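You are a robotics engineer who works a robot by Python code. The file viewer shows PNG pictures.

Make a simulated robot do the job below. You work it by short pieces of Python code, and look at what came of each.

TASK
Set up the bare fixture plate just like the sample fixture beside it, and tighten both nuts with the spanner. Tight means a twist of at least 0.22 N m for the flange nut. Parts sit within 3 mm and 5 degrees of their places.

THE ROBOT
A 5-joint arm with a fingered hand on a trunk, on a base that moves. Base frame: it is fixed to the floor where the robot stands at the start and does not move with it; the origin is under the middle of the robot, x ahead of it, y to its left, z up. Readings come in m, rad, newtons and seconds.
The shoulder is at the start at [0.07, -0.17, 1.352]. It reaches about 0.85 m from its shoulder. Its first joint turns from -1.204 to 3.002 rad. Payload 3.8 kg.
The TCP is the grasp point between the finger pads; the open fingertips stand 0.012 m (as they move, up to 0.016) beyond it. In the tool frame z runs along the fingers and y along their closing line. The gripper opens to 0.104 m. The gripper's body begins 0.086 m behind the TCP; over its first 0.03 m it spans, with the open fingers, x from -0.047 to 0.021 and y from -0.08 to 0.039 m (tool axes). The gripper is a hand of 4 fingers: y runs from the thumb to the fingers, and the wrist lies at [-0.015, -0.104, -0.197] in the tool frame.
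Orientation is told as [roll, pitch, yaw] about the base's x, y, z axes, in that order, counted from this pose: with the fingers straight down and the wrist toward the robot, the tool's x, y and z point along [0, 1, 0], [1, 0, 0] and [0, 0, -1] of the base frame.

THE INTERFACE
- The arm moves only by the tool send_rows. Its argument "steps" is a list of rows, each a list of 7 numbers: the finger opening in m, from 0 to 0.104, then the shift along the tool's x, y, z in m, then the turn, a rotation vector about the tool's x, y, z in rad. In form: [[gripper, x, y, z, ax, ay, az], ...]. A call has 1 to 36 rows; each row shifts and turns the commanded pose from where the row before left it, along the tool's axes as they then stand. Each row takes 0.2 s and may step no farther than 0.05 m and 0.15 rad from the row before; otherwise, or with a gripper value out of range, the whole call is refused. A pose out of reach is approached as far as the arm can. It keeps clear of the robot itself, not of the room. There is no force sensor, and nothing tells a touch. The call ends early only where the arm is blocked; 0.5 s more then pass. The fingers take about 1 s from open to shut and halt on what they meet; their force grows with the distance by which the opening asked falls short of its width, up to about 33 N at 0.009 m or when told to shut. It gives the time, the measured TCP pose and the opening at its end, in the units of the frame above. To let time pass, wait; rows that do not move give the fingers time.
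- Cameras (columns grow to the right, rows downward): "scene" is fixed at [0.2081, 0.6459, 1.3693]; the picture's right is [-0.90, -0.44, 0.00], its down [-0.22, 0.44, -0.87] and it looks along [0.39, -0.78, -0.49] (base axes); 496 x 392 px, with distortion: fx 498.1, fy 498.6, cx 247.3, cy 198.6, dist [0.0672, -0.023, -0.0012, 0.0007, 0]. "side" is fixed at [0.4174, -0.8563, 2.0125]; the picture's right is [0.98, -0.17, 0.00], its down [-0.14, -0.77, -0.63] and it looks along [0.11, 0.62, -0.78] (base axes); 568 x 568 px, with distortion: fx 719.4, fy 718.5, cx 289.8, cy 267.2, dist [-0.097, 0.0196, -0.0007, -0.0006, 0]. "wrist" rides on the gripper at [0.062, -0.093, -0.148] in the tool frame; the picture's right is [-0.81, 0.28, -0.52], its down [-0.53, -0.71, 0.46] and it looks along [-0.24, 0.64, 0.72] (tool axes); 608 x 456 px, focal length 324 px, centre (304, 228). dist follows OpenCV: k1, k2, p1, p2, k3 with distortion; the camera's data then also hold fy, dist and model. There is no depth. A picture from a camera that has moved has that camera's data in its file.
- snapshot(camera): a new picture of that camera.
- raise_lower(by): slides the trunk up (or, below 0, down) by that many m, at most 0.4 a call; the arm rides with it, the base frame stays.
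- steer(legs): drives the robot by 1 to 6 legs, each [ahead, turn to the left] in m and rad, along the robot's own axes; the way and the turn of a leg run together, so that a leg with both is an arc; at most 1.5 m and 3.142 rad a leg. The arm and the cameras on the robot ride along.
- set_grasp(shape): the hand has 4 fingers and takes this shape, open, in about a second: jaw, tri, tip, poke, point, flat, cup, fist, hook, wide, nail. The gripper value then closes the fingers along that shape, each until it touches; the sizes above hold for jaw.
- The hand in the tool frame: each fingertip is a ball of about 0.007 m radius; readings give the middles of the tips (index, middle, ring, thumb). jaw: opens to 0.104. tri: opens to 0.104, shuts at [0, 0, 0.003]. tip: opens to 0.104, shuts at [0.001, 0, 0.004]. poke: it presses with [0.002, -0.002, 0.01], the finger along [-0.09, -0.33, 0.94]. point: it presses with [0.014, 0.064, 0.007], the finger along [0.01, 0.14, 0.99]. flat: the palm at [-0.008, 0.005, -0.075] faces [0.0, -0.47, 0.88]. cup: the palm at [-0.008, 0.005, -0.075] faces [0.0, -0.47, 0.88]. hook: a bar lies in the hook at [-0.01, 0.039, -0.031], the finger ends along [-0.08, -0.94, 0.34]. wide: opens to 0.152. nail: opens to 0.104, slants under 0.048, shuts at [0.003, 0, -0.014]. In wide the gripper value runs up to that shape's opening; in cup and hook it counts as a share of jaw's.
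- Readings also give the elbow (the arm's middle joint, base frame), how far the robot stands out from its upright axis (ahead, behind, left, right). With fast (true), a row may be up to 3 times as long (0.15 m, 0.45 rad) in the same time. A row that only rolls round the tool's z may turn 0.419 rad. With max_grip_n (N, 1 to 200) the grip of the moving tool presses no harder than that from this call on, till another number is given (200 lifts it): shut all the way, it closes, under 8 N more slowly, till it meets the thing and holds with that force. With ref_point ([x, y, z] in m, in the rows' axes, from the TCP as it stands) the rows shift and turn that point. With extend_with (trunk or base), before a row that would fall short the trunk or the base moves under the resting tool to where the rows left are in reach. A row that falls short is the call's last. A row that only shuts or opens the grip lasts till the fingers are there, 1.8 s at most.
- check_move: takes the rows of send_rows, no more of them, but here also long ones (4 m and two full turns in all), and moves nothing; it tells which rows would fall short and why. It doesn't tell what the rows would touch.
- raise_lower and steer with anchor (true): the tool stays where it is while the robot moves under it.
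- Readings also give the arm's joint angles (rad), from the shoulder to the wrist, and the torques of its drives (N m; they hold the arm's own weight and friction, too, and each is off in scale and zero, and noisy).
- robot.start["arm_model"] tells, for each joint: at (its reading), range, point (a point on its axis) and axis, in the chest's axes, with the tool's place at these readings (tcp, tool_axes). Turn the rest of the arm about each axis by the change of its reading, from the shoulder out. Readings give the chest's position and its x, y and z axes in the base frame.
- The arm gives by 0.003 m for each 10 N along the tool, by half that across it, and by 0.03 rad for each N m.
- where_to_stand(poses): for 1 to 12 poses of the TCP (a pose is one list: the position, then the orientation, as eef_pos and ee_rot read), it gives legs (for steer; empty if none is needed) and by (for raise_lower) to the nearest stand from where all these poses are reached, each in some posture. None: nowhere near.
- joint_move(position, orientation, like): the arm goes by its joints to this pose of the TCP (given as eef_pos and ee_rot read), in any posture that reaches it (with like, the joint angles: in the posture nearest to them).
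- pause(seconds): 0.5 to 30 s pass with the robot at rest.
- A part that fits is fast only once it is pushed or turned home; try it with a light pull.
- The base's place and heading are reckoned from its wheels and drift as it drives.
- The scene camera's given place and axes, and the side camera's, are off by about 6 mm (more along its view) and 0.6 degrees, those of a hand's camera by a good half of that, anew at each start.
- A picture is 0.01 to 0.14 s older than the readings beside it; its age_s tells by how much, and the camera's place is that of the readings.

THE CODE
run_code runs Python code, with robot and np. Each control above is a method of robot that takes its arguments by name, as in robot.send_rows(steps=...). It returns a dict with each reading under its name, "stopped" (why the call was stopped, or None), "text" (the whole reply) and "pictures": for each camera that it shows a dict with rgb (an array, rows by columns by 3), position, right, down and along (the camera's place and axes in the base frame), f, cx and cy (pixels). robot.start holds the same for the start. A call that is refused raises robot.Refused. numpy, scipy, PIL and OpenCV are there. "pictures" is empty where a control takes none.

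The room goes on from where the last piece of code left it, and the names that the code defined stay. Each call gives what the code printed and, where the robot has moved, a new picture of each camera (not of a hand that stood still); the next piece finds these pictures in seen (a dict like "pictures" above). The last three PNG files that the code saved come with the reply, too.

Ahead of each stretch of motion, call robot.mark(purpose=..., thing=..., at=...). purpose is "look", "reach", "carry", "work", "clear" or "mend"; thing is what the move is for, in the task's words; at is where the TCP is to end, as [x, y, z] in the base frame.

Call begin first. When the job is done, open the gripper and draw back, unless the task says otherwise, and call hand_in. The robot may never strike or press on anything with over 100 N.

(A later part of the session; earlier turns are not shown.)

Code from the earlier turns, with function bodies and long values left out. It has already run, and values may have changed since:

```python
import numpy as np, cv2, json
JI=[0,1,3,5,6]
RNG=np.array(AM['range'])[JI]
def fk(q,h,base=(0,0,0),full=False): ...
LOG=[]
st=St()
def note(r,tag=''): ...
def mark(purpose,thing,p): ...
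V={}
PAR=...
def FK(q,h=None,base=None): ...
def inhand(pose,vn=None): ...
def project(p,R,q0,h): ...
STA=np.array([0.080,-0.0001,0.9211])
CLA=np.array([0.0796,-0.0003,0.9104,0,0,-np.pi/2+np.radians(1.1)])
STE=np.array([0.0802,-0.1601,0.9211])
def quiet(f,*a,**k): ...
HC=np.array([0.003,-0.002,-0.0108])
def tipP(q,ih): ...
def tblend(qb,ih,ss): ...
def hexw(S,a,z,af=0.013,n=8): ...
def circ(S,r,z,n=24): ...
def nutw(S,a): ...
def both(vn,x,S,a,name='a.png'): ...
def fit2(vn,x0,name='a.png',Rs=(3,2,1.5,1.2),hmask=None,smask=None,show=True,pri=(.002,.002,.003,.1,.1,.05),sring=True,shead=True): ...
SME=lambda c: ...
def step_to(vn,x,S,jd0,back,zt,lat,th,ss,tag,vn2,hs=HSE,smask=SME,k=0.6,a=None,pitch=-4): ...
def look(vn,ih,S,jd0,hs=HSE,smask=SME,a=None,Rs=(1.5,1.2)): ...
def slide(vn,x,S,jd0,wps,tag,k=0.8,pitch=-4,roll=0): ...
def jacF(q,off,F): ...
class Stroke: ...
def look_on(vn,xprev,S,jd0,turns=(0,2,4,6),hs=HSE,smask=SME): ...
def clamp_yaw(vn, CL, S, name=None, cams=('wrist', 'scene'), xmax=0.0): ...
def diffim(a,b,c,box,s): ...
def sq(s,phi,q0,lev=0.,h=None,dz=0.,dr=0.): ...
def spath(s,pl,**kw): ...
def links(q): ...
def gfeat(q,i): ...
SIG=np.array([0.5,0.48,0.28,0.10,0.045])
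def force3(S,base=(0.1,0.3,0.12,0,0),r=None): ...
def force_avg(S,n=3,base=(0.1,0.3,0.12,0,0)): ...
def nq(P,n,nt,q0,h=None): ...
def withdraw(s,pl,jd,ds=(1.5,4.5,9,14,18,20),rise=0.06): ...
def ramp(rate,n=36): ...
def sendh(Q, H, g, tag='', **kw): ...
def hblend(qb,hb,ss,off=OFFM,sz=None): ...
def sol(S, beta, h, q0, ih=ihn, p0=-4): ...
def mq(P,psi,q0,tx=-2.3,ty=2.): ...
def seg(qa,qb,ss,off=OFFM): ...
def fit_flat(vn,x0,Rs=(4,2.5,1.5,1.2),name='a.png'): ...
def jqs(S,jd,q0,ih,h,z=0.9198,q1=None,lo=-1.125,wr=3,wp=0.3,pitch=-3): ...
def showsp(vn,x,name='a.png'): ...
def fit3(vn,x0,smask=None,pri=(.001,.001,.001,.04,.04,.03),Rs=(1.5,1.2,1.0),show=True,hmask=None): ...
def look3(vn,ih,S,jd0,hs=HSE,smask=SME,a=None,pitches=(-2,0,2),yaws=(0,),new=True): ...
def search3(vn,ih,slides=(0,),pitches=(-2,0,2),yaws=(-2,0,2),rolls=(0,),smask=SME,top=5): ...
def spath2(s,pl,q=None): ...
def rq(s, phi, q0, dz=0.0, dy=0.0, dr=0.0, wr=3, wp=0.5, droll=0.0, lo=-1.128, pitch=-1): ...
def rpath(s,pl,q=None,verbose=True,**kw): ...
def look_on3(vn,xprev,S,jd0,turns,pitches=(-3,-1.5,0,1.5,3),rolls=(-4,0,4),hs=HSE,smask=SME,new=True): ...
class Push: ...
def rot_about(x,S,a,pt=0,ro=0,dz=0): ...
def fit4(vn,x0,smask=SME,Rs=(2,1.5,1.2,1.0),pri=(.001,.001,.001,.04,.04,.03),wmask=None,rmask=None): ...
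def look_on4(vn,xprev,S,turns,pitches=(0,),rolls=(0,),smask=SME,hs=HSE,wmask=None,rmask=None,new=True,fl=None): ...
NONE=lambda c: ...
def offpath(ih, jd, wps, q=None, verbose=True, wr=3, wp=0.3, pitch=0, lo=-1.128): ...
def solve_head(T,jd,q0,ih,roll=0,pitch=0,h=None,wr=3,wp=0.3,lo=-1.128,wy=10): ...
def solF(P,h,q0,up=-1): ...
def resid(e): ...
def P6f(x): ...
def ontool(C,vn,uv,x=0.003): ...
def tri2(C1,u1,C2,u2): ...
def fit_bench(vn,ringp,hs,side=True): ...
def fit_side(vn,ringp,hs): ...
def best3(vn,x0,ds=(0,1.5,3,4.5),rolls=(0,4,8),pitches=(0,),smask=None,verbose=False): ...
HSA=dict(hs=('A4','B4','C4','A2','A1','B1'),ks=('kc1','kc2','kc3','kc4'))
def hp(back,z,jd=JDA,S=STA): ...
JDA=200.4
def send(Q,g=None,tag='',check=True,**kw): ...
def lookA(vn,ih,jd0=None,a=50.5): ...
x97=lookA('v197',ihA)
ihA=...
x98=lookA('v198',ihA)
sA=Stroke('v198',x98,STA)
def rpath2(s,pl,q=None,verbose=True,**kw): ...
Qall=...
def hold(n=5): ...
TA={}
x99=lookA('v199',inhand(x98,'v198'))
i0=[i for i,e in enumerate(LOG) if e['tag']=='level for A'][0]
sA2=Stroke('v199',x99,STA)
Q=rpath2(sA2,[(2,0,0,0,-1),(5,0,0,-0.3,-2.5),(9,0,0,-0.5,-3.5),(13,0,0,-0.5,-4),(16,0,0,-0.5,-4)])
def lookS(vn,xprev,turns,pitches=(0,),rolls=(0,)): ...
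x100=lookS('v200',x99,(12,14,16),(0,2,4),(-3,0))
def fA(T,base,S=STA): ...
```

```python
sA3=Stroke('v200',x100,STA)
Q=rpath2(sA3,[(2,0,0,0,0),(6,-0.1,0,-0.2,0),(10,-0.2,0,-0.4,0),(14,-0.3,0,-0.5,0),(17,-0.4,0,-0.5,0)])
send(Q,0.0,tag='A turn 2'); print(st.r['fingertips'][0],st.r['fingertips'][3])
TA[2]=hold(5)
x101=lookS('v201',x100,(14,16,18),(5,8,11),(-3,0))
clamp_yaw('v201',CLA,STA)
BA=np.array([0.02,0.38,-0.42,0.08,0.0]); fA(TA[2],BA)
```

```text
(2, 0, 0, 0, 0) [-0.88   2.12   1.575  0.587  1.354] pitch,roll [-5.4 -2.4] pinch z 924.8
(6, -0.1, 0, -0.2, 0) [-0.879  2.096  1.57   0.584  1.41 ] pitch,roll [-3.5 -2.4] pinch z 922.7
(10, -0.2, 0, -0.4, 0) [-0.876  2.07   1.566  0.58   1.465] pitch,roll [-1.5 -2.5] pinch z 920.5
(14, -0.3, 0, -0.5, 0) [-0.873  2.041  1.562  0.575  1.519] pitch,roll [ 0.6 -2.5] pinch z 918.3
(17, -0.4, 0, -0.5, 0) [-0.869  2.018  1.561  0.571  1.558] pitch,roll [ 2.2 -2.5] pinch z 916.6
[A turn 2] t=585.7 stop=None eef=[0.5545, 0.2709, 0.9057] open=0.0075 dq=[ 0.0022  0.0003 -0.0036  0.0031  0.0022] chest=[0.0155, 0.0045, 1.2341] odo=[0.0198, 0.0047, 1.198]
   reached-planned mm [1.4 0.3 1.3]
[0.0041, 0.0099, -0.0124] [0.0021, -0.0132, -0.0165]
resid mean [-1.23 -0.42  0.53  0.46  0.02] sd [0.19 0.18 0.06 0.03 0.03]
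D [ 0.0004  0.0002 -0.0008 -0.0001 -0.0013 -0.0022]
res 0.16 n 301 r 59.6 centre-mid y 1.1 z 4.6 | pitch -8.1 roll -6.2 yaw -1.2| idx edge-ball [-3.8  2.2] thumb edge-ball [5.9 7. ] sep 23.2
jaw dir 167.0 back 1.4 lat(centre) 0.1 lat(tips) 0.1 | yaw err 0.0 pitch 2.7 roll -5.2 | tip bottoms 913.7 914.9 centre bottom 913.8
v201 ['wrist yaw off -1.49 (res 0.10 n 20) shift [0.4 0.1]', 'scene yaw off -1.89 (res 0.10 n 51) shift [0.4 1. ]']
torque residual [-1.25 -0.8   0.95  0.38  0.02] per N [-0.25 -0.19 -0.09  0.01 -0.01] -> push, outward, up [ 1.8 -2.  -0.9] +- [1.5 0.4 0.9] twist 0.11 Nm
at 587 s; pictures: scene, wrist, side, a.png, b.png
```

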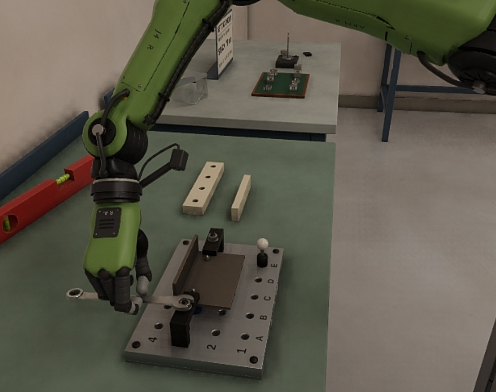

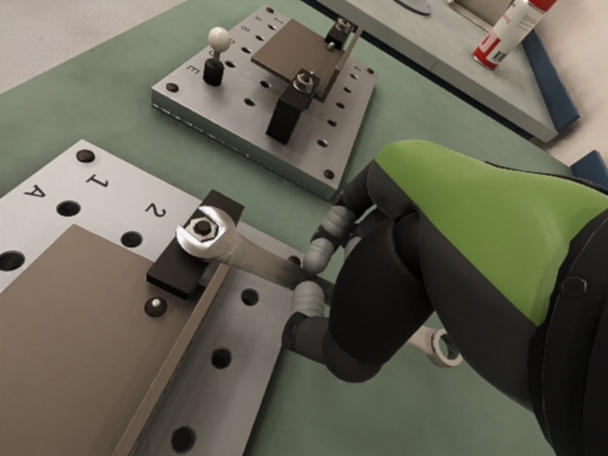

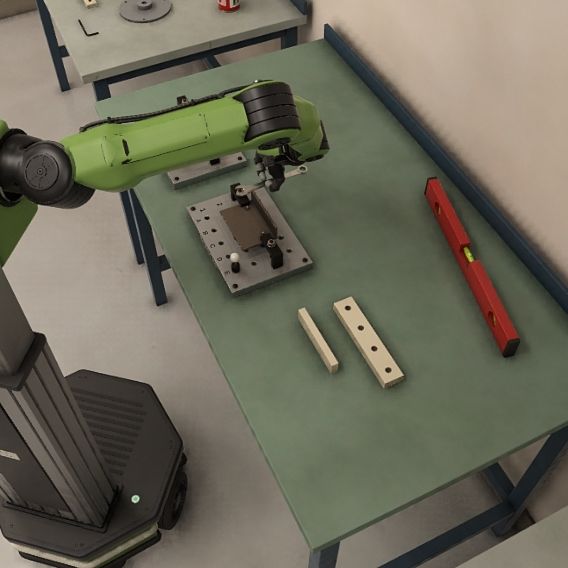

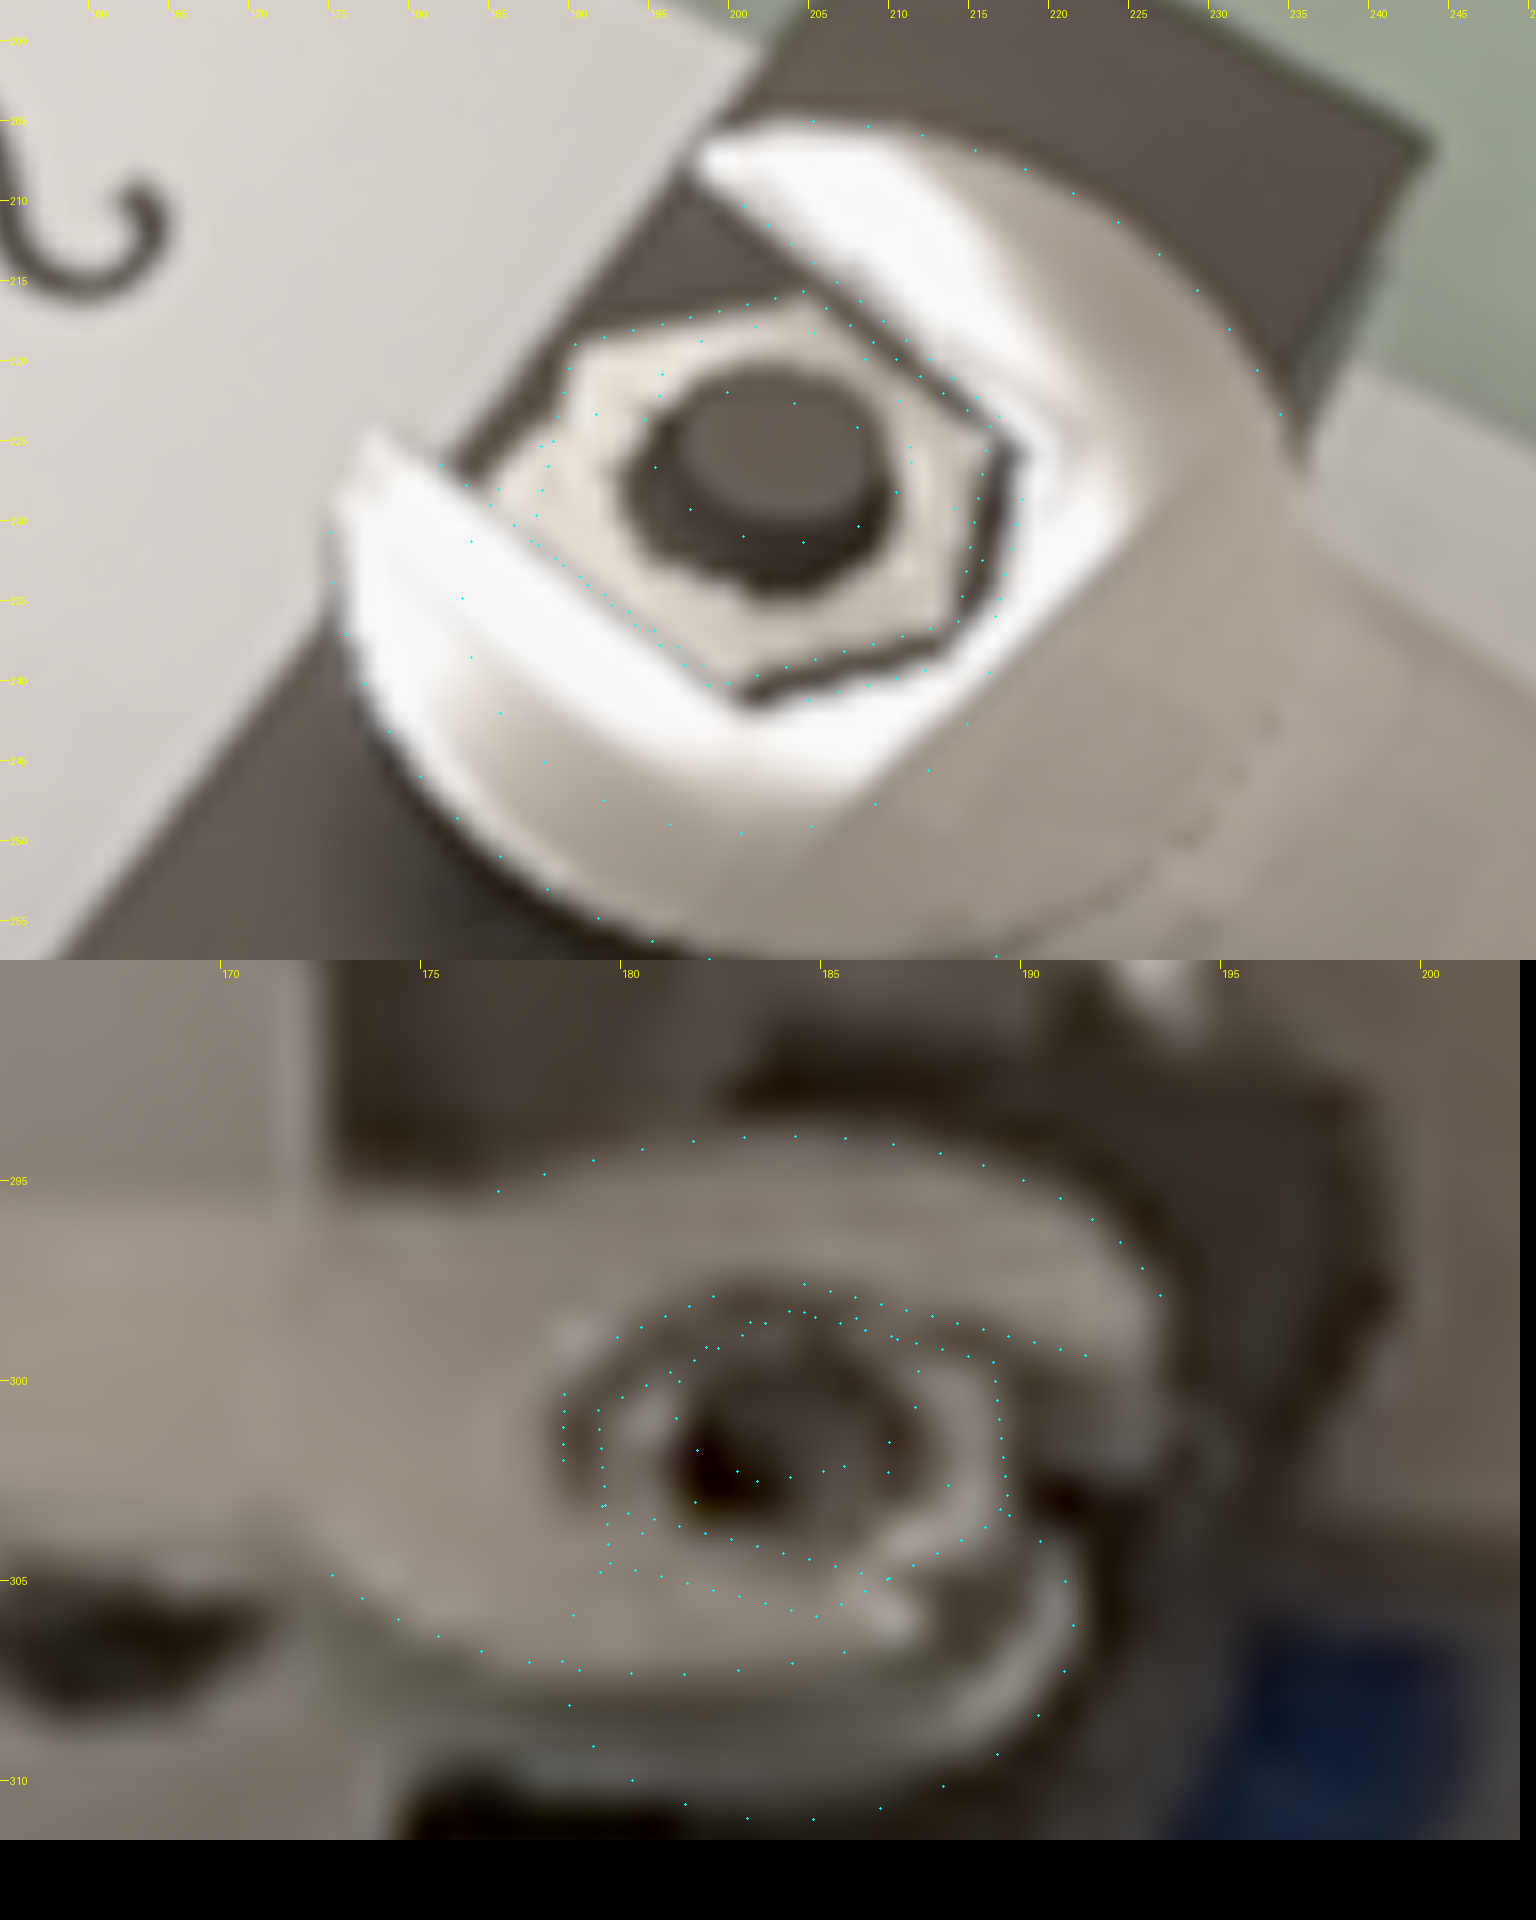

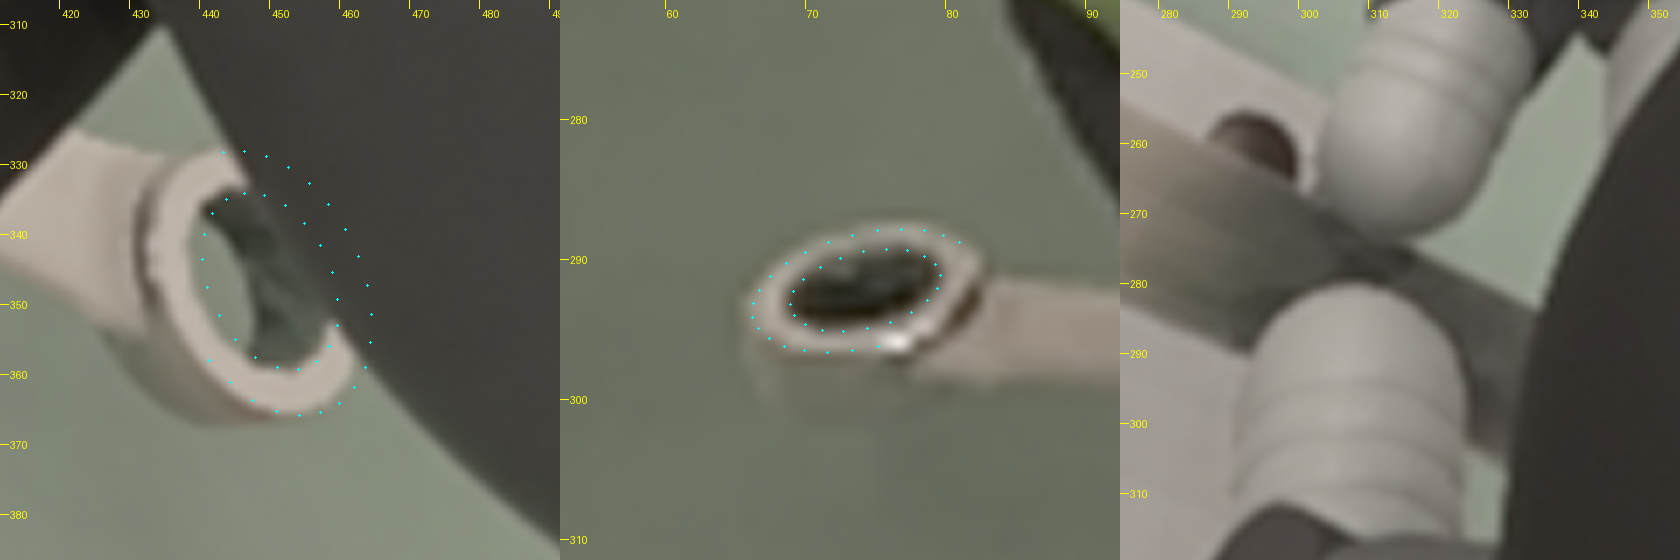

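```python
print(SIG)
def fest(q,e,S,h=None,sig=(0.2,0.25,0.2,0.08,0.03),up=0.4,rad=3.0,verbose=True):
    p,R=FK(q,h); d=(p+R@HC)[:2]-S[:2]; rr=np.linalg.norm(d); d/=rr; B=[np.array([d[1],-d[0],0]),np.r_[d,0],np.array([0,0,1.])]
    J=np.array([jacF(q,HC,b) for b in B]).T; sig=np.array(sig); A=np.vstack([J/sig[:,None],np.diag([1/20,1/rad,1/up])]); F=np.linalg.lstsq(A,np.r_[e/sig,0,0,0],rcond=None)[0]; sd=np.sqrt(np.diag(np.linalg.inv(A.T@A)))
    if verbose: print('e',np.round(e,2),'F',F.round(2),'+-',sd.round(2),'r %.1f'%(rr*1000),'twist %.3f +- %.3f'%(F[0]*rr,sd[0]*rr),'misfit',(e-J@F).round(2))
    fest.J=J; return F[0]*rr
for vn,k in (('v199',0),('v200',1),('v201',2)):
    fest(V[vn]['qr'],TA[k].mean(0)-BA,STA,V[vn]['h'])
print(fest.J.round(2))
tags=[(i,e['tag']) for i,e in enumerate(LOG) if i>i0-75 and i<i0]
for i,t in tags: 
    e=LOG[i]; q=np.array(e['joint angles'])[JI]; p,R=FK(q,e['chest position'][2]); P=p+R@HC; d=P[:2]-STE[:2]; print(i,t,'beta %.1f r %.0f z %.0f'%(np.degrees(np.arctan2(d[1],d[0])),np.linalg.norm(d)*1000,P[2]*1000),resid(e).round(2))
```

```text
[0.5   0.48  0.28  0.1   0.045]
e [ 0.01  0.03 -0.05 -0.06 -0.01] F [ 0.01  0.22 -0.06] +- [0.8  0.38 0.35] r 60.3 twist 0.001 +- 0.048 misfit [-0.03  0.02  0.03 -0.02 -0.  ]
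e [-0.62 -0.43  0.02  0.02 -0.02] F [ 2.05 -0.61 -0.15] +- [0.79 0.3  0.36] r 60.5 twist 0.124 +- 0.048 misfit [-0.05  0.01  0.1  -0.03 -0.01]
e [-1.25 -0.8   0.95  0.38  0.02] F [ 2.74 -2.15 -0.27] +- [0.74 0.27 0.36] r 60.5 twist 0.166 +- 0.045 misfit [-0.05 -0.13  0.22 -0.08  0.  ]
[[-0.25  0.2   0.37]
 [-0.19  0.05  0.15]
 [-0.09 -0.45 -0.05]
 [ 0.01 -0.21  0.05]
 [-0.01 -0.03  0.02]]
169 down beside the handle beta 80.1 r 254 z 887 [-0.53  0.46 -0.34  0.09  0.05]
170 grip the spanner beta 80.0 r 254 z 886 [ 0.59 -0.19  0.04  0.06  0.03]
171 turn it back beta 78.2 r 255 z 887 [0.25 0.2  0.05 0.09 0.01]
172 lay it flat beta 79.6 r 255 z 882 [-0.24  0.17  0.01  0.07 -0.03]
173 rise beta 80.0 r 261 z 910 [-0.03 -0.81  0.02 -0.11  0.05]
174 nail beta 80.2 r 262 z 910 [-0.07  0.17 -0.1  -0.02  0.01]
175 down beside the handle beta 80.2 r 260 z 876 [-0.34 -0.26 -0.17  0.04 -0.01]
176 pinch the spanner beta 80.2 r 259 z 876 [-0.81 -1.   -0.72 -0.42 -0.02]
177 lift the spanner beta 80.0 r 260 z 884 [ 0.8   0.18  0.33  0.   -0.  ]
178 lift the spanner beta 78.5 r 262 z 905 [ 0.5   0.47  0.12  0.01 -0.02]
179 trunk beta 78.3 r 263 z 1073 [ 0.66  0.47  0.5   0.03 -0.03]
180 to the E3 nut beta -30.7 r 77 z 967 [-0.3   0.25  0.03  0.04  0.03]
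181 hover at the E3 nut beta -51.9 r 91 z 943 [ 0.35  0.04 -0.15 -0.04  0.01]
182 up to the nut beta -53.3 r 82 z 938 [ 0.59 -0.02 -0.13  0.06 -0.04]
183 jaw onto the nut beta -55.0 r 66 z 936 [ 0.6  -0.61  0.91  0.4   0.01]
184 level the spanner beta -54.7 r 65 z 926 [ 0.59  0.02 -0.15  0.09 -0.01]
185 tilt to the spanner beta -41.6 r 87 z 1059 [ 0.23  0.44 -0.23 -0.01 -0.05]
186 trunk beta -41.1 r 87 z 935 [-0.48 -0.51 -0.11 -0.08 -0.02]
187 down to the handle beta -47.9 r 71 z 900 [-0.65 -0.06 -0.11  0.    0.04]
188 to depth beta -49.4 r 66 z 893 [-0.   -0.42 -0.1  -0.09  0.04]
189 shut on the handle beta -50.3 r 67 z 893 [-0.35 -0.34  0.25 -0.06 -0.01]
190 ease and go deeper beta -50.5 r 66 z 891 [-0.01 -0.5   0.26 -0.1  -0.04]
191 shut beta -50.4 r 67 z 891 [-0.47  0.1   0.08  0.06 -0.05]
192 lift the spanner beta -50.1 r 69 z 918 [ 0.41 -0.17  0.22  0.03  0.03]
193 level over nut E beta -2.0 r 85 z 959 [ 0.04  0.91  0.04 -0.12 -0.04]
194 down beside nut E beta 0.1 r 82 z 928 [ 0.29  0.21  0.08 -0.07  0.  ]
195 to the mouth beta 3.0 r 77 z 927 [-0.03  0.6   0.43  0.01 -0.02]
196 slide on beta 5.9 r 68 z 929 [-0.07  0.13 -0.11  0.06 -0.01]
197 jaw home beta 5.2 r 62 z 927 [-0.14  0.31  0.29  0.25  0.04]
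198 stroke beta -1.5 r 61 z 926 [-1.26 -0.61 -0.3   0.35 -0.03]
199 stroke beta -9.7 r 63 z 922 [-1.2  -1.03  0.12  0.1   0.04]
200 stroke beta -17.6 r 62 z 916 [-1.22  0.38 -0.78 -0.01 -0.02]
201 stroke beta -25.6 r 61 z 911 [-1.17 -1.03 -0.53  0.21 -0.  ]
202 hold beta -25.6 r 61 z 911 [-1.54 -0.86 -0.26  0.17 -0.05]
203 hold beta -25.6 r 61 z 911 [-1.6  -0.95 -0.17  0.22 -0.02]
204 hold beta -25.6 r 61 z 911 [-1.71 -0.85 -0.21  0.21  0.02]
205 hold beta -25.6 r 61 z 911 [-1.62 -0.82 -0.37  0.22 -0.02]
206 hold beta -25.6 r 61 z 911 [-1.28 -0.84 -0.15  0.24 -0.01]
207 jaw off beta -18.8 r 82 z 914 [ 0.14  0.73  0.08 -0.11 -0.05]
208 over the spanner beta -33.9 r 115 z 948 [-0.15  0.77 -0.61 -0.04  0.01]
209 trunk beta -33.5 r 116 z 876 [-0.52  0.06  0.11 -0.11 -0.03]
210 draw the spanner clear beta -26.6 r 134 z 856 [ 0.4   0.31 -0.48 -0.27 -0.07]
211 to the balance point beta -32.1 r 115 z 852 [-1.12  0.36  0.38 -0.57 -0.05]
212 shut beta -32.0 r 115 z 852 [-0.37 -0.56  0.52 -0.29 -0.09]
213 lift the spanner beta -32.0 r 115 z 877 [ 0.52  0.34 -0.3   0.06  0.02]
214 trunk beta -32.3 r 115 z 995 [ 0.77  1.15 -0.48  0.16  0.03]
215 to nut E (2nd) beta 0.1 r 85 z 942 [ 0.21  0.77 -0.26 -0.09  0.03]
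216 down behind nut E beta 2.7 r 78 z 932 [ 0.65  0.17 -0.11 -0.04 -0.06]
217 slide on E (2nd) beta 6.1 r 71 z 930 [-0.76  0.09  0.95  0.51  0.1 ]
218 tips over the flange beta 2.6 r 72 z 930 [ 0.28  0.34 -0.73  0.11 -0.  ]
219 slide on E (2nd) beta 3.8 r 67 z 931 [-0.31  0.27 -0.18 -0.    0.03]
220 home on E (2nd) beta 5.4 r 58 z 926 [-0.72 -0.2   0.03  0.37 -0.  ]
221 stroke E2a beta -4.3 r 58 z 925 [-1.02 -0.9  -0.2   0.06  0.05]
222 stroke E2b beta -13.8 r 59 z 923 [-1.73 -0.83 -0.49  0.16  0.01]
223 stroke E2c beta -22.1 r 60 z 922 [-1.23 -1.16 -0.83 -0.01 -0.07]
224 stroke E2d, thumb re-seated beta -38.1 r 60 z 916 [-1.39 -0.37 -0.69 -0.02 -0.05]
225 unload E2 beta -34.4 r 61 z 918 [-0.13  0.46  0.06 -0.07  0.03]
226 finish shutting beta -34.4 r 61 z 918 [ 0.61  0.01 -0.37 -0.02 -0.01]
227 off nut E beta -34.1 r 82 z 939 [ 0.2   0.04 -0.29 -0.04  0.  ]
228 over the ring beta -43.9 r 140 z 924 [ 0.21  0.53 -0.09 -0.11 -0.05]
229 trunk beta -43.9 r 141 z 883 [ 0.34  0.39 -0.1  -0.08 -0.02]
230 down to the ring beta -43.8 r 140 z 857 [ 0.35  0.51 -0.21  0.05  0.  ]
231 pinch the ring beta -43.6 r 141 z 858 [-0.2   0.45  0.24 -0.08  0.01]
232 swing the spanner beta -43.7 r 140 z 858 [ 0.01  0.63 -0.79 -0.09  0.03]
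233 swing the spanner beta -44.8 r 145 z 858 [ 0.37  0.08 -0.55 -0.2  -0.08]
234 draw the spanner clear beta -45.8 r 174 z 859 [-0.63  0.26 -0.31 -0.22 -0.04]
235 let go of the ring beta -46.0 r 174 z 859 [ 0.63  0.94  0.07  0.   -0.02]
236 trunk beta -46.1 r 173 z 870 [-0.07  1.73 -0.26  0.06  0.03]
237 over the balance point beta -73.9 r 116 z 870 [-0.46  0.71  0.19 -0.05  0.04]
238 nails on the bench beta -74.0 r 118 z 853 [-0.4  -0.22  0.74 -0.37 -0.02]
239 pinch the spanner beta -73.5 r 118 z 853 [-1.22 -2.11  0.07 -0.64 -0.09]
240 lift the spanner beta -74.7 r 118 z 879 [-0.45  1.12 -0.34  0.15  0.06]
241 to nut A beta -9.4 r 44 z 957 [ 0.83  0.35 -0.06  0.08 -0.01]
242 to nut A beta 69.2 r 218 z 996 [-0.07  0.66 -0.68 -0.05  0.1 ]
at 587 s; pictures: none, as the robot has not moved
```

```python
bad=('stroke','hold','turn','pinch','shut','grip','nails','draw','swing','balance','slide on','jaw on','home','press','push','snug','spin','seat','set','insert','in ','down')
rows=[]
for i in range(1,len(LOG)):
    e=LOG[i]
    if any(b in e['tag'] for b in bad): continue
    dq=np.array(e['joint angles'])[JI]-np.array(LOG[i-1]['joint angles'])[JI]
    rows.append((i,dq,resid(e),np.array(e['joint angles'])[JI]-e['q']))
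DQ=np.array([r[1] for r in rows]); RS=np.array([r[2] for r in rows]); ER=np.array([r[3] for r in rows]); print(len(rows))
for j in range(5):
    for nm,k in (('neg',DQ[:,j]<-0.01),('zero',abs(DQ[:,j])<=0.01),('pos',DQ[:,j]>0.01)):
        print(j,nm,k.sum(),'median %.2f mean %.2f sd %.2f'%(np.median(RS[k,j]),RS[k,j].mean(),RS[k,j].std()))
print([ (i,LOG[i]['tag']) for i in range(len(LOG)) if 'nut' in LOG[i]['tag'].lower() and i<170])
```

```text
170
0 neg 42 median -0.07 mean 0.01 sd 0.55
0 zero 88 median 0.06 mean 0.16 sd 0.67
0 pos 40 median 0.19 mean 0.17 sd 0.62
1 neg 38 median -0.01 mean -0.08 sd 0.58
1 zero 97 median 0.08 mean 0.11 sd 0.60
1 pos 35 median 0.35 mean 0.32 sd 0.42
2 neg 45 median 0.01 mean -0.10 sd 0.45
2 zero 80 median -0.08 mean 0.02 sd 0.59
2 pos 45 median 0.01 mean -0.09 sd 0.95
3 neg 44 median 0.01 mean 0.03 sd 0.24
3 zero 80 median -0.00 mean 0.02 sd 0.31
3 pos 46 median 0.00 mean -0.00 sd 0.15
4 neg 43 median 0.01 mean 0.01 sd 0.04
4 zero 87 median -0.00 mean -0.00 sd 0.04
4 pos 40 median 0.00 mean 0.00 sd 0.04
[(50, 'to nut1'), (51, 'to nut1'), (52, 'hover nut1'), (54, 'down nut1'), (55, 'pinch nut1'), (59, 'over nut1'), (63, 'nail nut1'), (64, 'lift nut1'), (74, 'off nut'), (83, 'off nut'), (86, 'round nut'), (109, 'over nut2'), (113, 'nail nut2'), (114, 'lift nut2'), (124, 'nut2 twist'), (125, 'nut2 twist'), (126, 'nut2 twist'), (127, 'nut2 twist'), (128, 'nut2 twist'), (129, 'nut2 twist'), (130, 'nut2 twist'), (131, 'nut2 twist'), (132, 'nut2 twist'), (133, 'nut2 twist'), (134, 'nut2 twist'), (135, 'nut2 twist'), (136, 'nut2 twist'), (137, 'nut2 twist'), (138, 'nut2 twist'), (139, 'nut2 twist'), (140, 'nut2 twist')]
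at 587 s; pictures: none, as the robot has not moved
```

```python
bE=np.array([0.1,0.25,-0.05,0.0,0.0])
for idx in ([197],[198],[199],[200],[201,202,203,204,205,206],[220],[221],[222],[223],[224],[225],[226]):
    e=LOG[idx[0]]; q=np.array(e['joint angles'])[JI]; n=len(idx); s_=np.hypot([0.1,0.15,0.15,0.05,0.02],np.array([0.25,0.25,0.2,0.07,0.03])/np.sqrt(n))
    print(idx[0],e['tag'],e['time'],e['opening'],e['fingertips'][0],e['fingertips'][3],'h',e['chest position'][2]); fest(q,np.mean([resid(LOG[i]) for i in idx],0)-bE,STE,e['chest position'][2],sig=s_,up=0.7); print('     ',fest.J[:,0].round(2),fest.J[:,2].round(2))
```

```text
197 jaw home 502.0 0.0069 [0.0042, 0.0102, -0.0128] [0.0031, -0.0127, -0.015] h 1.3119
e [-0.24  0.06  0.34  0.25  0.04] F [-0.2  -1.1   0.31] +- [0.68 0.39 0.53] r 62.1 twist -0.013 +- 0.042 misfit [-0.08  0.22 -0.03  0.02 -0.  ]
      [-0.28 -0.1  -0.33 -0.07 -0.01] [0.25 0.24 0.05 0.11 0.01]
198 stroke 503.2 0.0069 [0.0042, 0.0102, -0.0128] [0.0031, -0.0127, -0.015] h 1.3119
e [-1.36 -0.86 -0.25  0.35 -0.03] F [ 2.79 -2.06  0.14] +- [0.68 0.38 0.53] r 60.8 twist 0.170 +- 0.041 misfit [-0.05 -0.06 -0.04  0.1  -0.09]
      [-0.31 -0.14 -0.29 -0.05 -0.  ] [0.25 0.23 0.04 0.11 0.01]
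199 stroke 504.5 0.0071 [0.0031, 0.0116, -0.0131] [0.0043, -0.0131, -0.0148] h 1.3119
e [-1.3  -1.28  0.17  0.1   0.04] F [ 2.23 -1.81 -0.87] +- [0.67 0.38 0.53] r 62.6 twist 0.140 +- 0.042 misfit [ 0.01 -0.33  0.2  -0.07 -0.  ]
      [-0.34 -0.17 -0.26 -0.02 -0.  ] [0.24 0.24 0.04 0.11 0.01]
200 stroke 505.8 0.0075 [0.0032, 0.0115, -0.0123] [0.0035, -0.0133, -0.0142] h 1.312
e [-1.32  0.13 -0.73 -0.01 -0.02] F [3.16 0.38 0.4 ] +- [0.65 0.39 0.53] r 61.5 twist 0.195 +- 0.040 misfit [-0.3   0.56  0.08  0.02 -0.01]
      [-0.37 -0.19 -0.22 -0.    0.  ] [0.23 0.24 0.05 0.11 0.02]
201 stroke 507.1 0.0081 [0.003, 0.012, -0.0134] [0.0035, -0.0133, -0.0142] h 1.312
e [-1.59 -1.14 -0.23  0.22 -0.02] F [ 3.51 -1.09 -0.55] +- [0.41 0.29 0.41] r 61.5 twist 0.216 +- 0.025 misfit [ 0.01 -0.08  0.05  0.03 -0.05]
      [-0.39 -0.21 -0.18  0.02  0.  ] [0.22 0.25 0.05 0.12 0.02]
220 home on E (2nd) 533.0 0.0073 [0.0029, 0.0103, -0.0121] [0.0029, -0.0141, -0.0147] h 1.3596
e [-0.82 -0.45  0.08  0.37 -0.  ] F [ 1.29 -1.75  0.46] +- [0.64 0.35 0.63] r 58.0 twist 0.075 +- 0.037 misfit [-0.    0.11 -0.28  0.12 -0.03]
      [-0.31 -0.24 -0.25 -0.08 -0.02] [ 0.25  0.14 -0.04  0.06  0.01]
221 stroke E2a 534.6 0.0071 [0.0029, 0.0103, -0.0121] [0.0017, -0.0125, -0.015] h 1.3609
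e [-1.12 -1.15 -0.15  0.06  0.05] F [ 2.72 -1.17  0.14] +- [0.64 0.33 0.63] r 58.0 twist 0.158 +- 0.037 misfit [ 0.11 -0.28 -0.09 -0.03  0.06]
      [-0.36 -0.26 -0.2  -0.05 -0.02] [ 0.24  0.15 -0.03  0.06  0.01]
222 stroke E2b 535.8 0.0063 [0.0029, 0.0103, -0.0121] [0.0035, -0.0097, -0.0169] h 1.3609
e [-1.83 -1.08 -0.44  0.16  0.01] F [ 4.16 -1.06  0.42] +- [0.63 0.32 0.63] r 59.2 twist 0.246 +- 0.037 misfit [-0.09  0.14 -0.27  0.04  0.04]
      [-0.4  -0.28 -0.15 -0.03 -0.02] [ 0.23  0.16 -0.03  0.06  0.01]
223 stroke E2c 536.9 0.0063 [0.0042, 0.0097, -0.0138] [0.0035, -0.0097, -0.0169] h 1.3608
e [-1.33 -1.41 -0.78 -0.01 -0.07] F [4.06 0.4  0.34] +- [0.62 0.33 0.62] r 59.6 twist 0.242 +- 0.037 misfit [ 0.24 -0.31 -0.18  0.06 -0.01]
      [-0.42 -0.29 -0.1  -0.   -0.01] [ 0.23  0.16 -0.02  0.07  0.01]
224 stroke E2d, thumb re-seated 541.1 0.0124 [0.003, 0.0153, -0.013] [0.0031, -0.01, -0.0156] h 1.3611
e [-1.49 -0.62 -0.64 -0.02 -0.05] F [3.29 0.68 0.18] +- [0.58 0.39 0.58] r 60.0 twist 0.198 +- 0.035 misfit [-0.07  0.17 -0.03  0.02 -0.01]
      [-0.45 -0.27 -0.09  0.02 -0.01] [0.21 0.21 0.04 0.1  0.02]
225 unload E2 542.1 0.0119 [0.0031, 0.0139, -0.0133] [0.0031, -0.0116, -0.0158] h 1.3603
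e [-0.23  0.21  0.11 -0.07  0.03] F [ 0.    0.03 -0.09] +- [0.6  0.38 0.59] r 60.6 twist 0.000 +- 0.036 misfit [-0.21  0.23  0.13 -0.05  0.03]
      [-0.44 -0.27 -0.1   0.01 -0.01] [0.21 0.21 0.03 0.09 0.02]
226 finish shutting 542.4 0.0119 [0.0031, 0.0139, -0.0133] [0.0031, -0.0116, -0.0158] h 1.3603
e [ 0.51 -0.24 -0.32 -0.02 -0.01] F [-0.4   0.36  0.12] +- [0.6  0.38 0.59] r 60.6 twist -0.024 +- 0.036 misfit [ 0.3  -0.41 -0.2   0.05 -0.01]
      [-0.44 -0.27 -0.1   0.01 -0.01] [0.21 0.21 0.03 0.09 0.02]
at 587 s; pictures: none, as the robot has not moved
```

```python
ih101=inhand(x101,'v201')
for h in (1.2341,1.21,1.19,1.17):
    q=np.array([-0.9,2.3,1.55,0.65,1.1]); print('h',h)
    for nm,T,jd,r_ in (('entry',hp(16.5,0.9205,218),218,-2),('home',hp(0.9,0.917,218),218,-3),('208',hp(0.9,0.9165,208),208,-4),('198',hp(0.9,0.9165,198),198,-5),('188',hp(0.9,0.9165,188),188,-6),('178',hp(0.9,0.9165,178),178,-7),('168',hp(0.9,0.9165,168),168,-7)):
        q,a=solve_head(T,jd,q,ih101,r_,0,h=h); el=fk(q+PAR['qoff'],h,st.base,True)[2]; print('  ',nm,q.round(3),a.round(1),'joint pts z',el[:,2].round(3))
print(RNG)
```

```text
h 1.2341
   entry [-0.865  2.286  1.661  0.566  0.824] [ -0.  -21.9  -1.7] joint pts z [1.234 1.234 1.356 1.141 1.093]
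   home [-0.888  2.282  1.649  0.625  0.839] [ -0.  -18.   -2.8] joint pts z [1.234 1.234 1.351 1.133 1.086]
   208 [-0.879  2.235  1.64   0.591  0.97 ] [ -0.  -16.   -3.8] joint pts z [1.234 1.234 1.345 1.129 1.082]
   198 [-0.874  2.188  1.625  0.57   1.106] [ -0.  -12.9  -4.9] joint pts z [1.234 1.234 1.337 1.124 1.078]
   188 [-0.868  2.133  1.61   0.555  1.242] [-0.  -9.1 -5.9] joint pts z [1.234 1.234 1.328 1.117 1.072]
   178 [-0.859  2.066  1.597  0.541  1.373] [-0.  -4.6 -7. ] joint pts z [1.234 1.234 1.317 1.109 1.064]
   168 [-0.853  1.999  1.584  0.534  1.513] [ 0.   0.9 -7. ] joint pts z [1.234 1.234 1.305 1.098 1.054]
h 1.21
   entry [-0.871  2.34   1.574  0.731  0.914] [ -0.  -15.9  -1.8] joint pts z [1.21  1.21  1.34  1.135 1.088]
   home [-0.891  2.331  1.571  0.779  0.924] [ -0.  -12.4  -2.9] joint pts z [1.21  1.21  1.334 1.126 1.079]
   208 [-0.876  2.273  1.568  0.739  1.049] [ -0.  -10.8  -3.9] joint pts z [1.21  1.21  1.328 1.122 1.076]
   198 [-0.865  2.215  1.558  0.713  1.179] [-0.  -8.  -4.9] joint pts z [1.21  1.21  1.32  1.117 1.071]
   188 [-0.854  2.151  1.548  0.692  1.309] [-0.  -4.4 -6. ] joint pts z [1.21  1.21  1.31  1.109 1.065]
   178 [-0.84   2.075  1.541  0.674  1.437] [ 0.   0.1 -7. ] joint pts z [1.21  1.21  1.298 1.099 1.056]
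   168 [-0.829  1.999  1.532  0.661  1.573] [ 0.   5.7 -7. ] joint pts z [1.21  1.21  1.284 1.087 1.045]
h 1.19
   entry [-0.869  2.371  1.516  0.845  0.971] [ -0.  -12.   -1.8] joint pts z [1.19  1.19  1.325 1.13  1.083]
   home [-0.887  2.36   1.517  0.888  0.98 ] [-0.  -8.6 -2.9] joint pts z [1.19  1.19  1.319 1.121 1.074]
   208 [-0.868  2.296  1.519  0.844  1.102] [-0.  -7.3 -3.9] joint pts z [1.19  1.19  1.313 1.117 1.071]
   198 [-0.853  2.232  1.513  0.814  1.23 ] [-0.  -4.7 -5. ] joint pts z [1.19  1.19  1.305 1.111 1.066]
   188 [-0.839  2.162  1.506  0.79   1.358] [-0.  -1.2 -6. ] joint pts z [1.19  1.19  1.295 1.103 1.059]
   178 [-0.821  2.081  1.502  0.769  1.485] [ 0.   3.4 -7. ] joint pts z [1.19  1.19  1.281 1.092 1.049]
   168 [-0.806  1.998  1.497  0.753  1.619] [ 0.   9.2 -7. ] joint pts z [1.19  1.19  1.266 1.078 1.037]
h 1.17
   entry [-0.862  2.395  1.466  0.946  1.018] [-0.  -8.8 -1.9] joint pts z [1.17  1.17  1.31  1.126 1.078]
   home [-0.88   2.383  1.472  0.985  1.027] [-0.  -5.4 -2.9] joint pts z [1.17  1.17  1.304 1.115 1.069]
   208 [-0.856  2.314  1.477  0.938  1.148] [-0.  -4.3 -4. ] joint pts z [1.17  1.17  1.298 1.112 1.066]
   198 [-0.838  2.246  1.474  0.905  1.275] [-0.  -1.9 -5. ] joint pts z [1.17  1.17  1.29  1.106 1.061]
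   188 [-0.821  2.172  1.47   0.878  1.403] [ 0.   1.7 -6. ] joint pts z [1.17  1.17  1.279 1.097 1.054]
   178 [-0.8    2.086  1.469  0.854  1.53 ] [ 0.   6.4 -7. ] joint pts z [1.17  1.17  1.265 1.085 1.043]
   168 [-0.782  1.998  1.467  0.836  1.664] [ 0.  12.3 -7. ] joint pts z [1.17  1.17  1.249 1.069 1.03 ]
[[-1.1519  2.9671]
 [-0.4014  2.5656]
 [ 0.0349  2.5133]
 [-2.0071  2.0071]
 [-3.002   3.002 ]]
at 587 s; pictures: none, as the robot has not moved
```

```python
sA4=Stroke('v201',x101,STA)
Q=rpath2(sA4,[(1.5,0.3,0,0.3,-0.5),(4.5,1.1,0,0.7,-1.2),(7.5,1.9,0,0.9,-1.8),(9.5,2.3,0,0.9,-2)])
send(Q,0.0,tag='A turn 3'); print(st.r['fingertips'][0],st.r['fingertips'][3])
TA[3]=hold(7)
x102=lookS('v202',x101,(7,9),(2,4,6),(-2,0))
clamp_yaw('v202',CLA,STA)
fest(V['v202']['qr'],TA[3].mean(0)-BA,STA,V['v202']['h'])
```

```text
(1.5, 0.3, 0, 0.3, -0.5) [-0.862  1.997  1.562  0.567  1.57 ] pitch,roll [ 3.5 -5.7] pinch z 916.3
(4.5, 1.1, 0, 0.7, -1.2) [-0.849  1.961  1.562  0.564  1.6  ] pitch,roll [ 5.3 -6.4] pinch z 915.4
(7.5, 1.9, 0, 0.9, -1.8) [-0.837  1.922  1.562  0.561  1.631] pitch,roll [ 7.4 -7. ] pinch z 914.3
(9.5, 2.3, 0, 0.9, -2) [-0.83   1.899  1.562  0.56   1.654] pitch,roll [ 8.8 -7.2] pinch z 913.3
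[A turn 3] t=588.5 stop=None eef=[0.5569, 0.2618, 0.9038] open=0.0069 dq=[-0.0006 -0.0018  0.0022 -0.0102  0.001 ] chest=[0.0159, 0.0055, 1.2361] odo=[0.0198, 0.0047, 1.198]
   reached-planned mm [ 0.9 -0.2  0.9]
[0.0041, 0.0099, -0.0124] [0.0014, -0.0128, -0.016]
resid mean [-1.07 -0.69  0.62  0.52  0.02] sd [0.09 0.12 0.12 0.03 0.01]
D [ 0.0005  0.0006 -0.0002  0.0003 -0.0025 -0.0021]
res 0.17 n 294 r 59.5 centre-mid y 1.5 z 5.2 | pitch -9.8 roll -3.8 yaw -1.7| idx edge-ball [-3.3  3. ] thumb edge-ball [6.2 7.5] sep 23.1
jaw dir 157.7 back 1.5 lat(centre) 0.0 lat(tips) 0.0 | yaw err 0.0 pitch 6.2 roll -5.5 | tip bottoms 914.4 915.7 centre bottom 913.9
v202 ['wrist yaw off -1.93 (res 0.12 n 16) shift [0.1 0.1]', 'scene yaw off -1.94 (res 0.11 n 51) shift [0.4 1. ]']
e [-1.09 -1.07  1.04  0.44  0.02] F [ 2.75 -2.14 -0.18] +- [0.71 0.29 0.36] r 60.7 twist 0.167 +- 0.043 misfit [ 0.08 -0.46  0.21 -0.07  0.01]
at 591 s; pictures: scene, wrist, side, a.png, b.png
```

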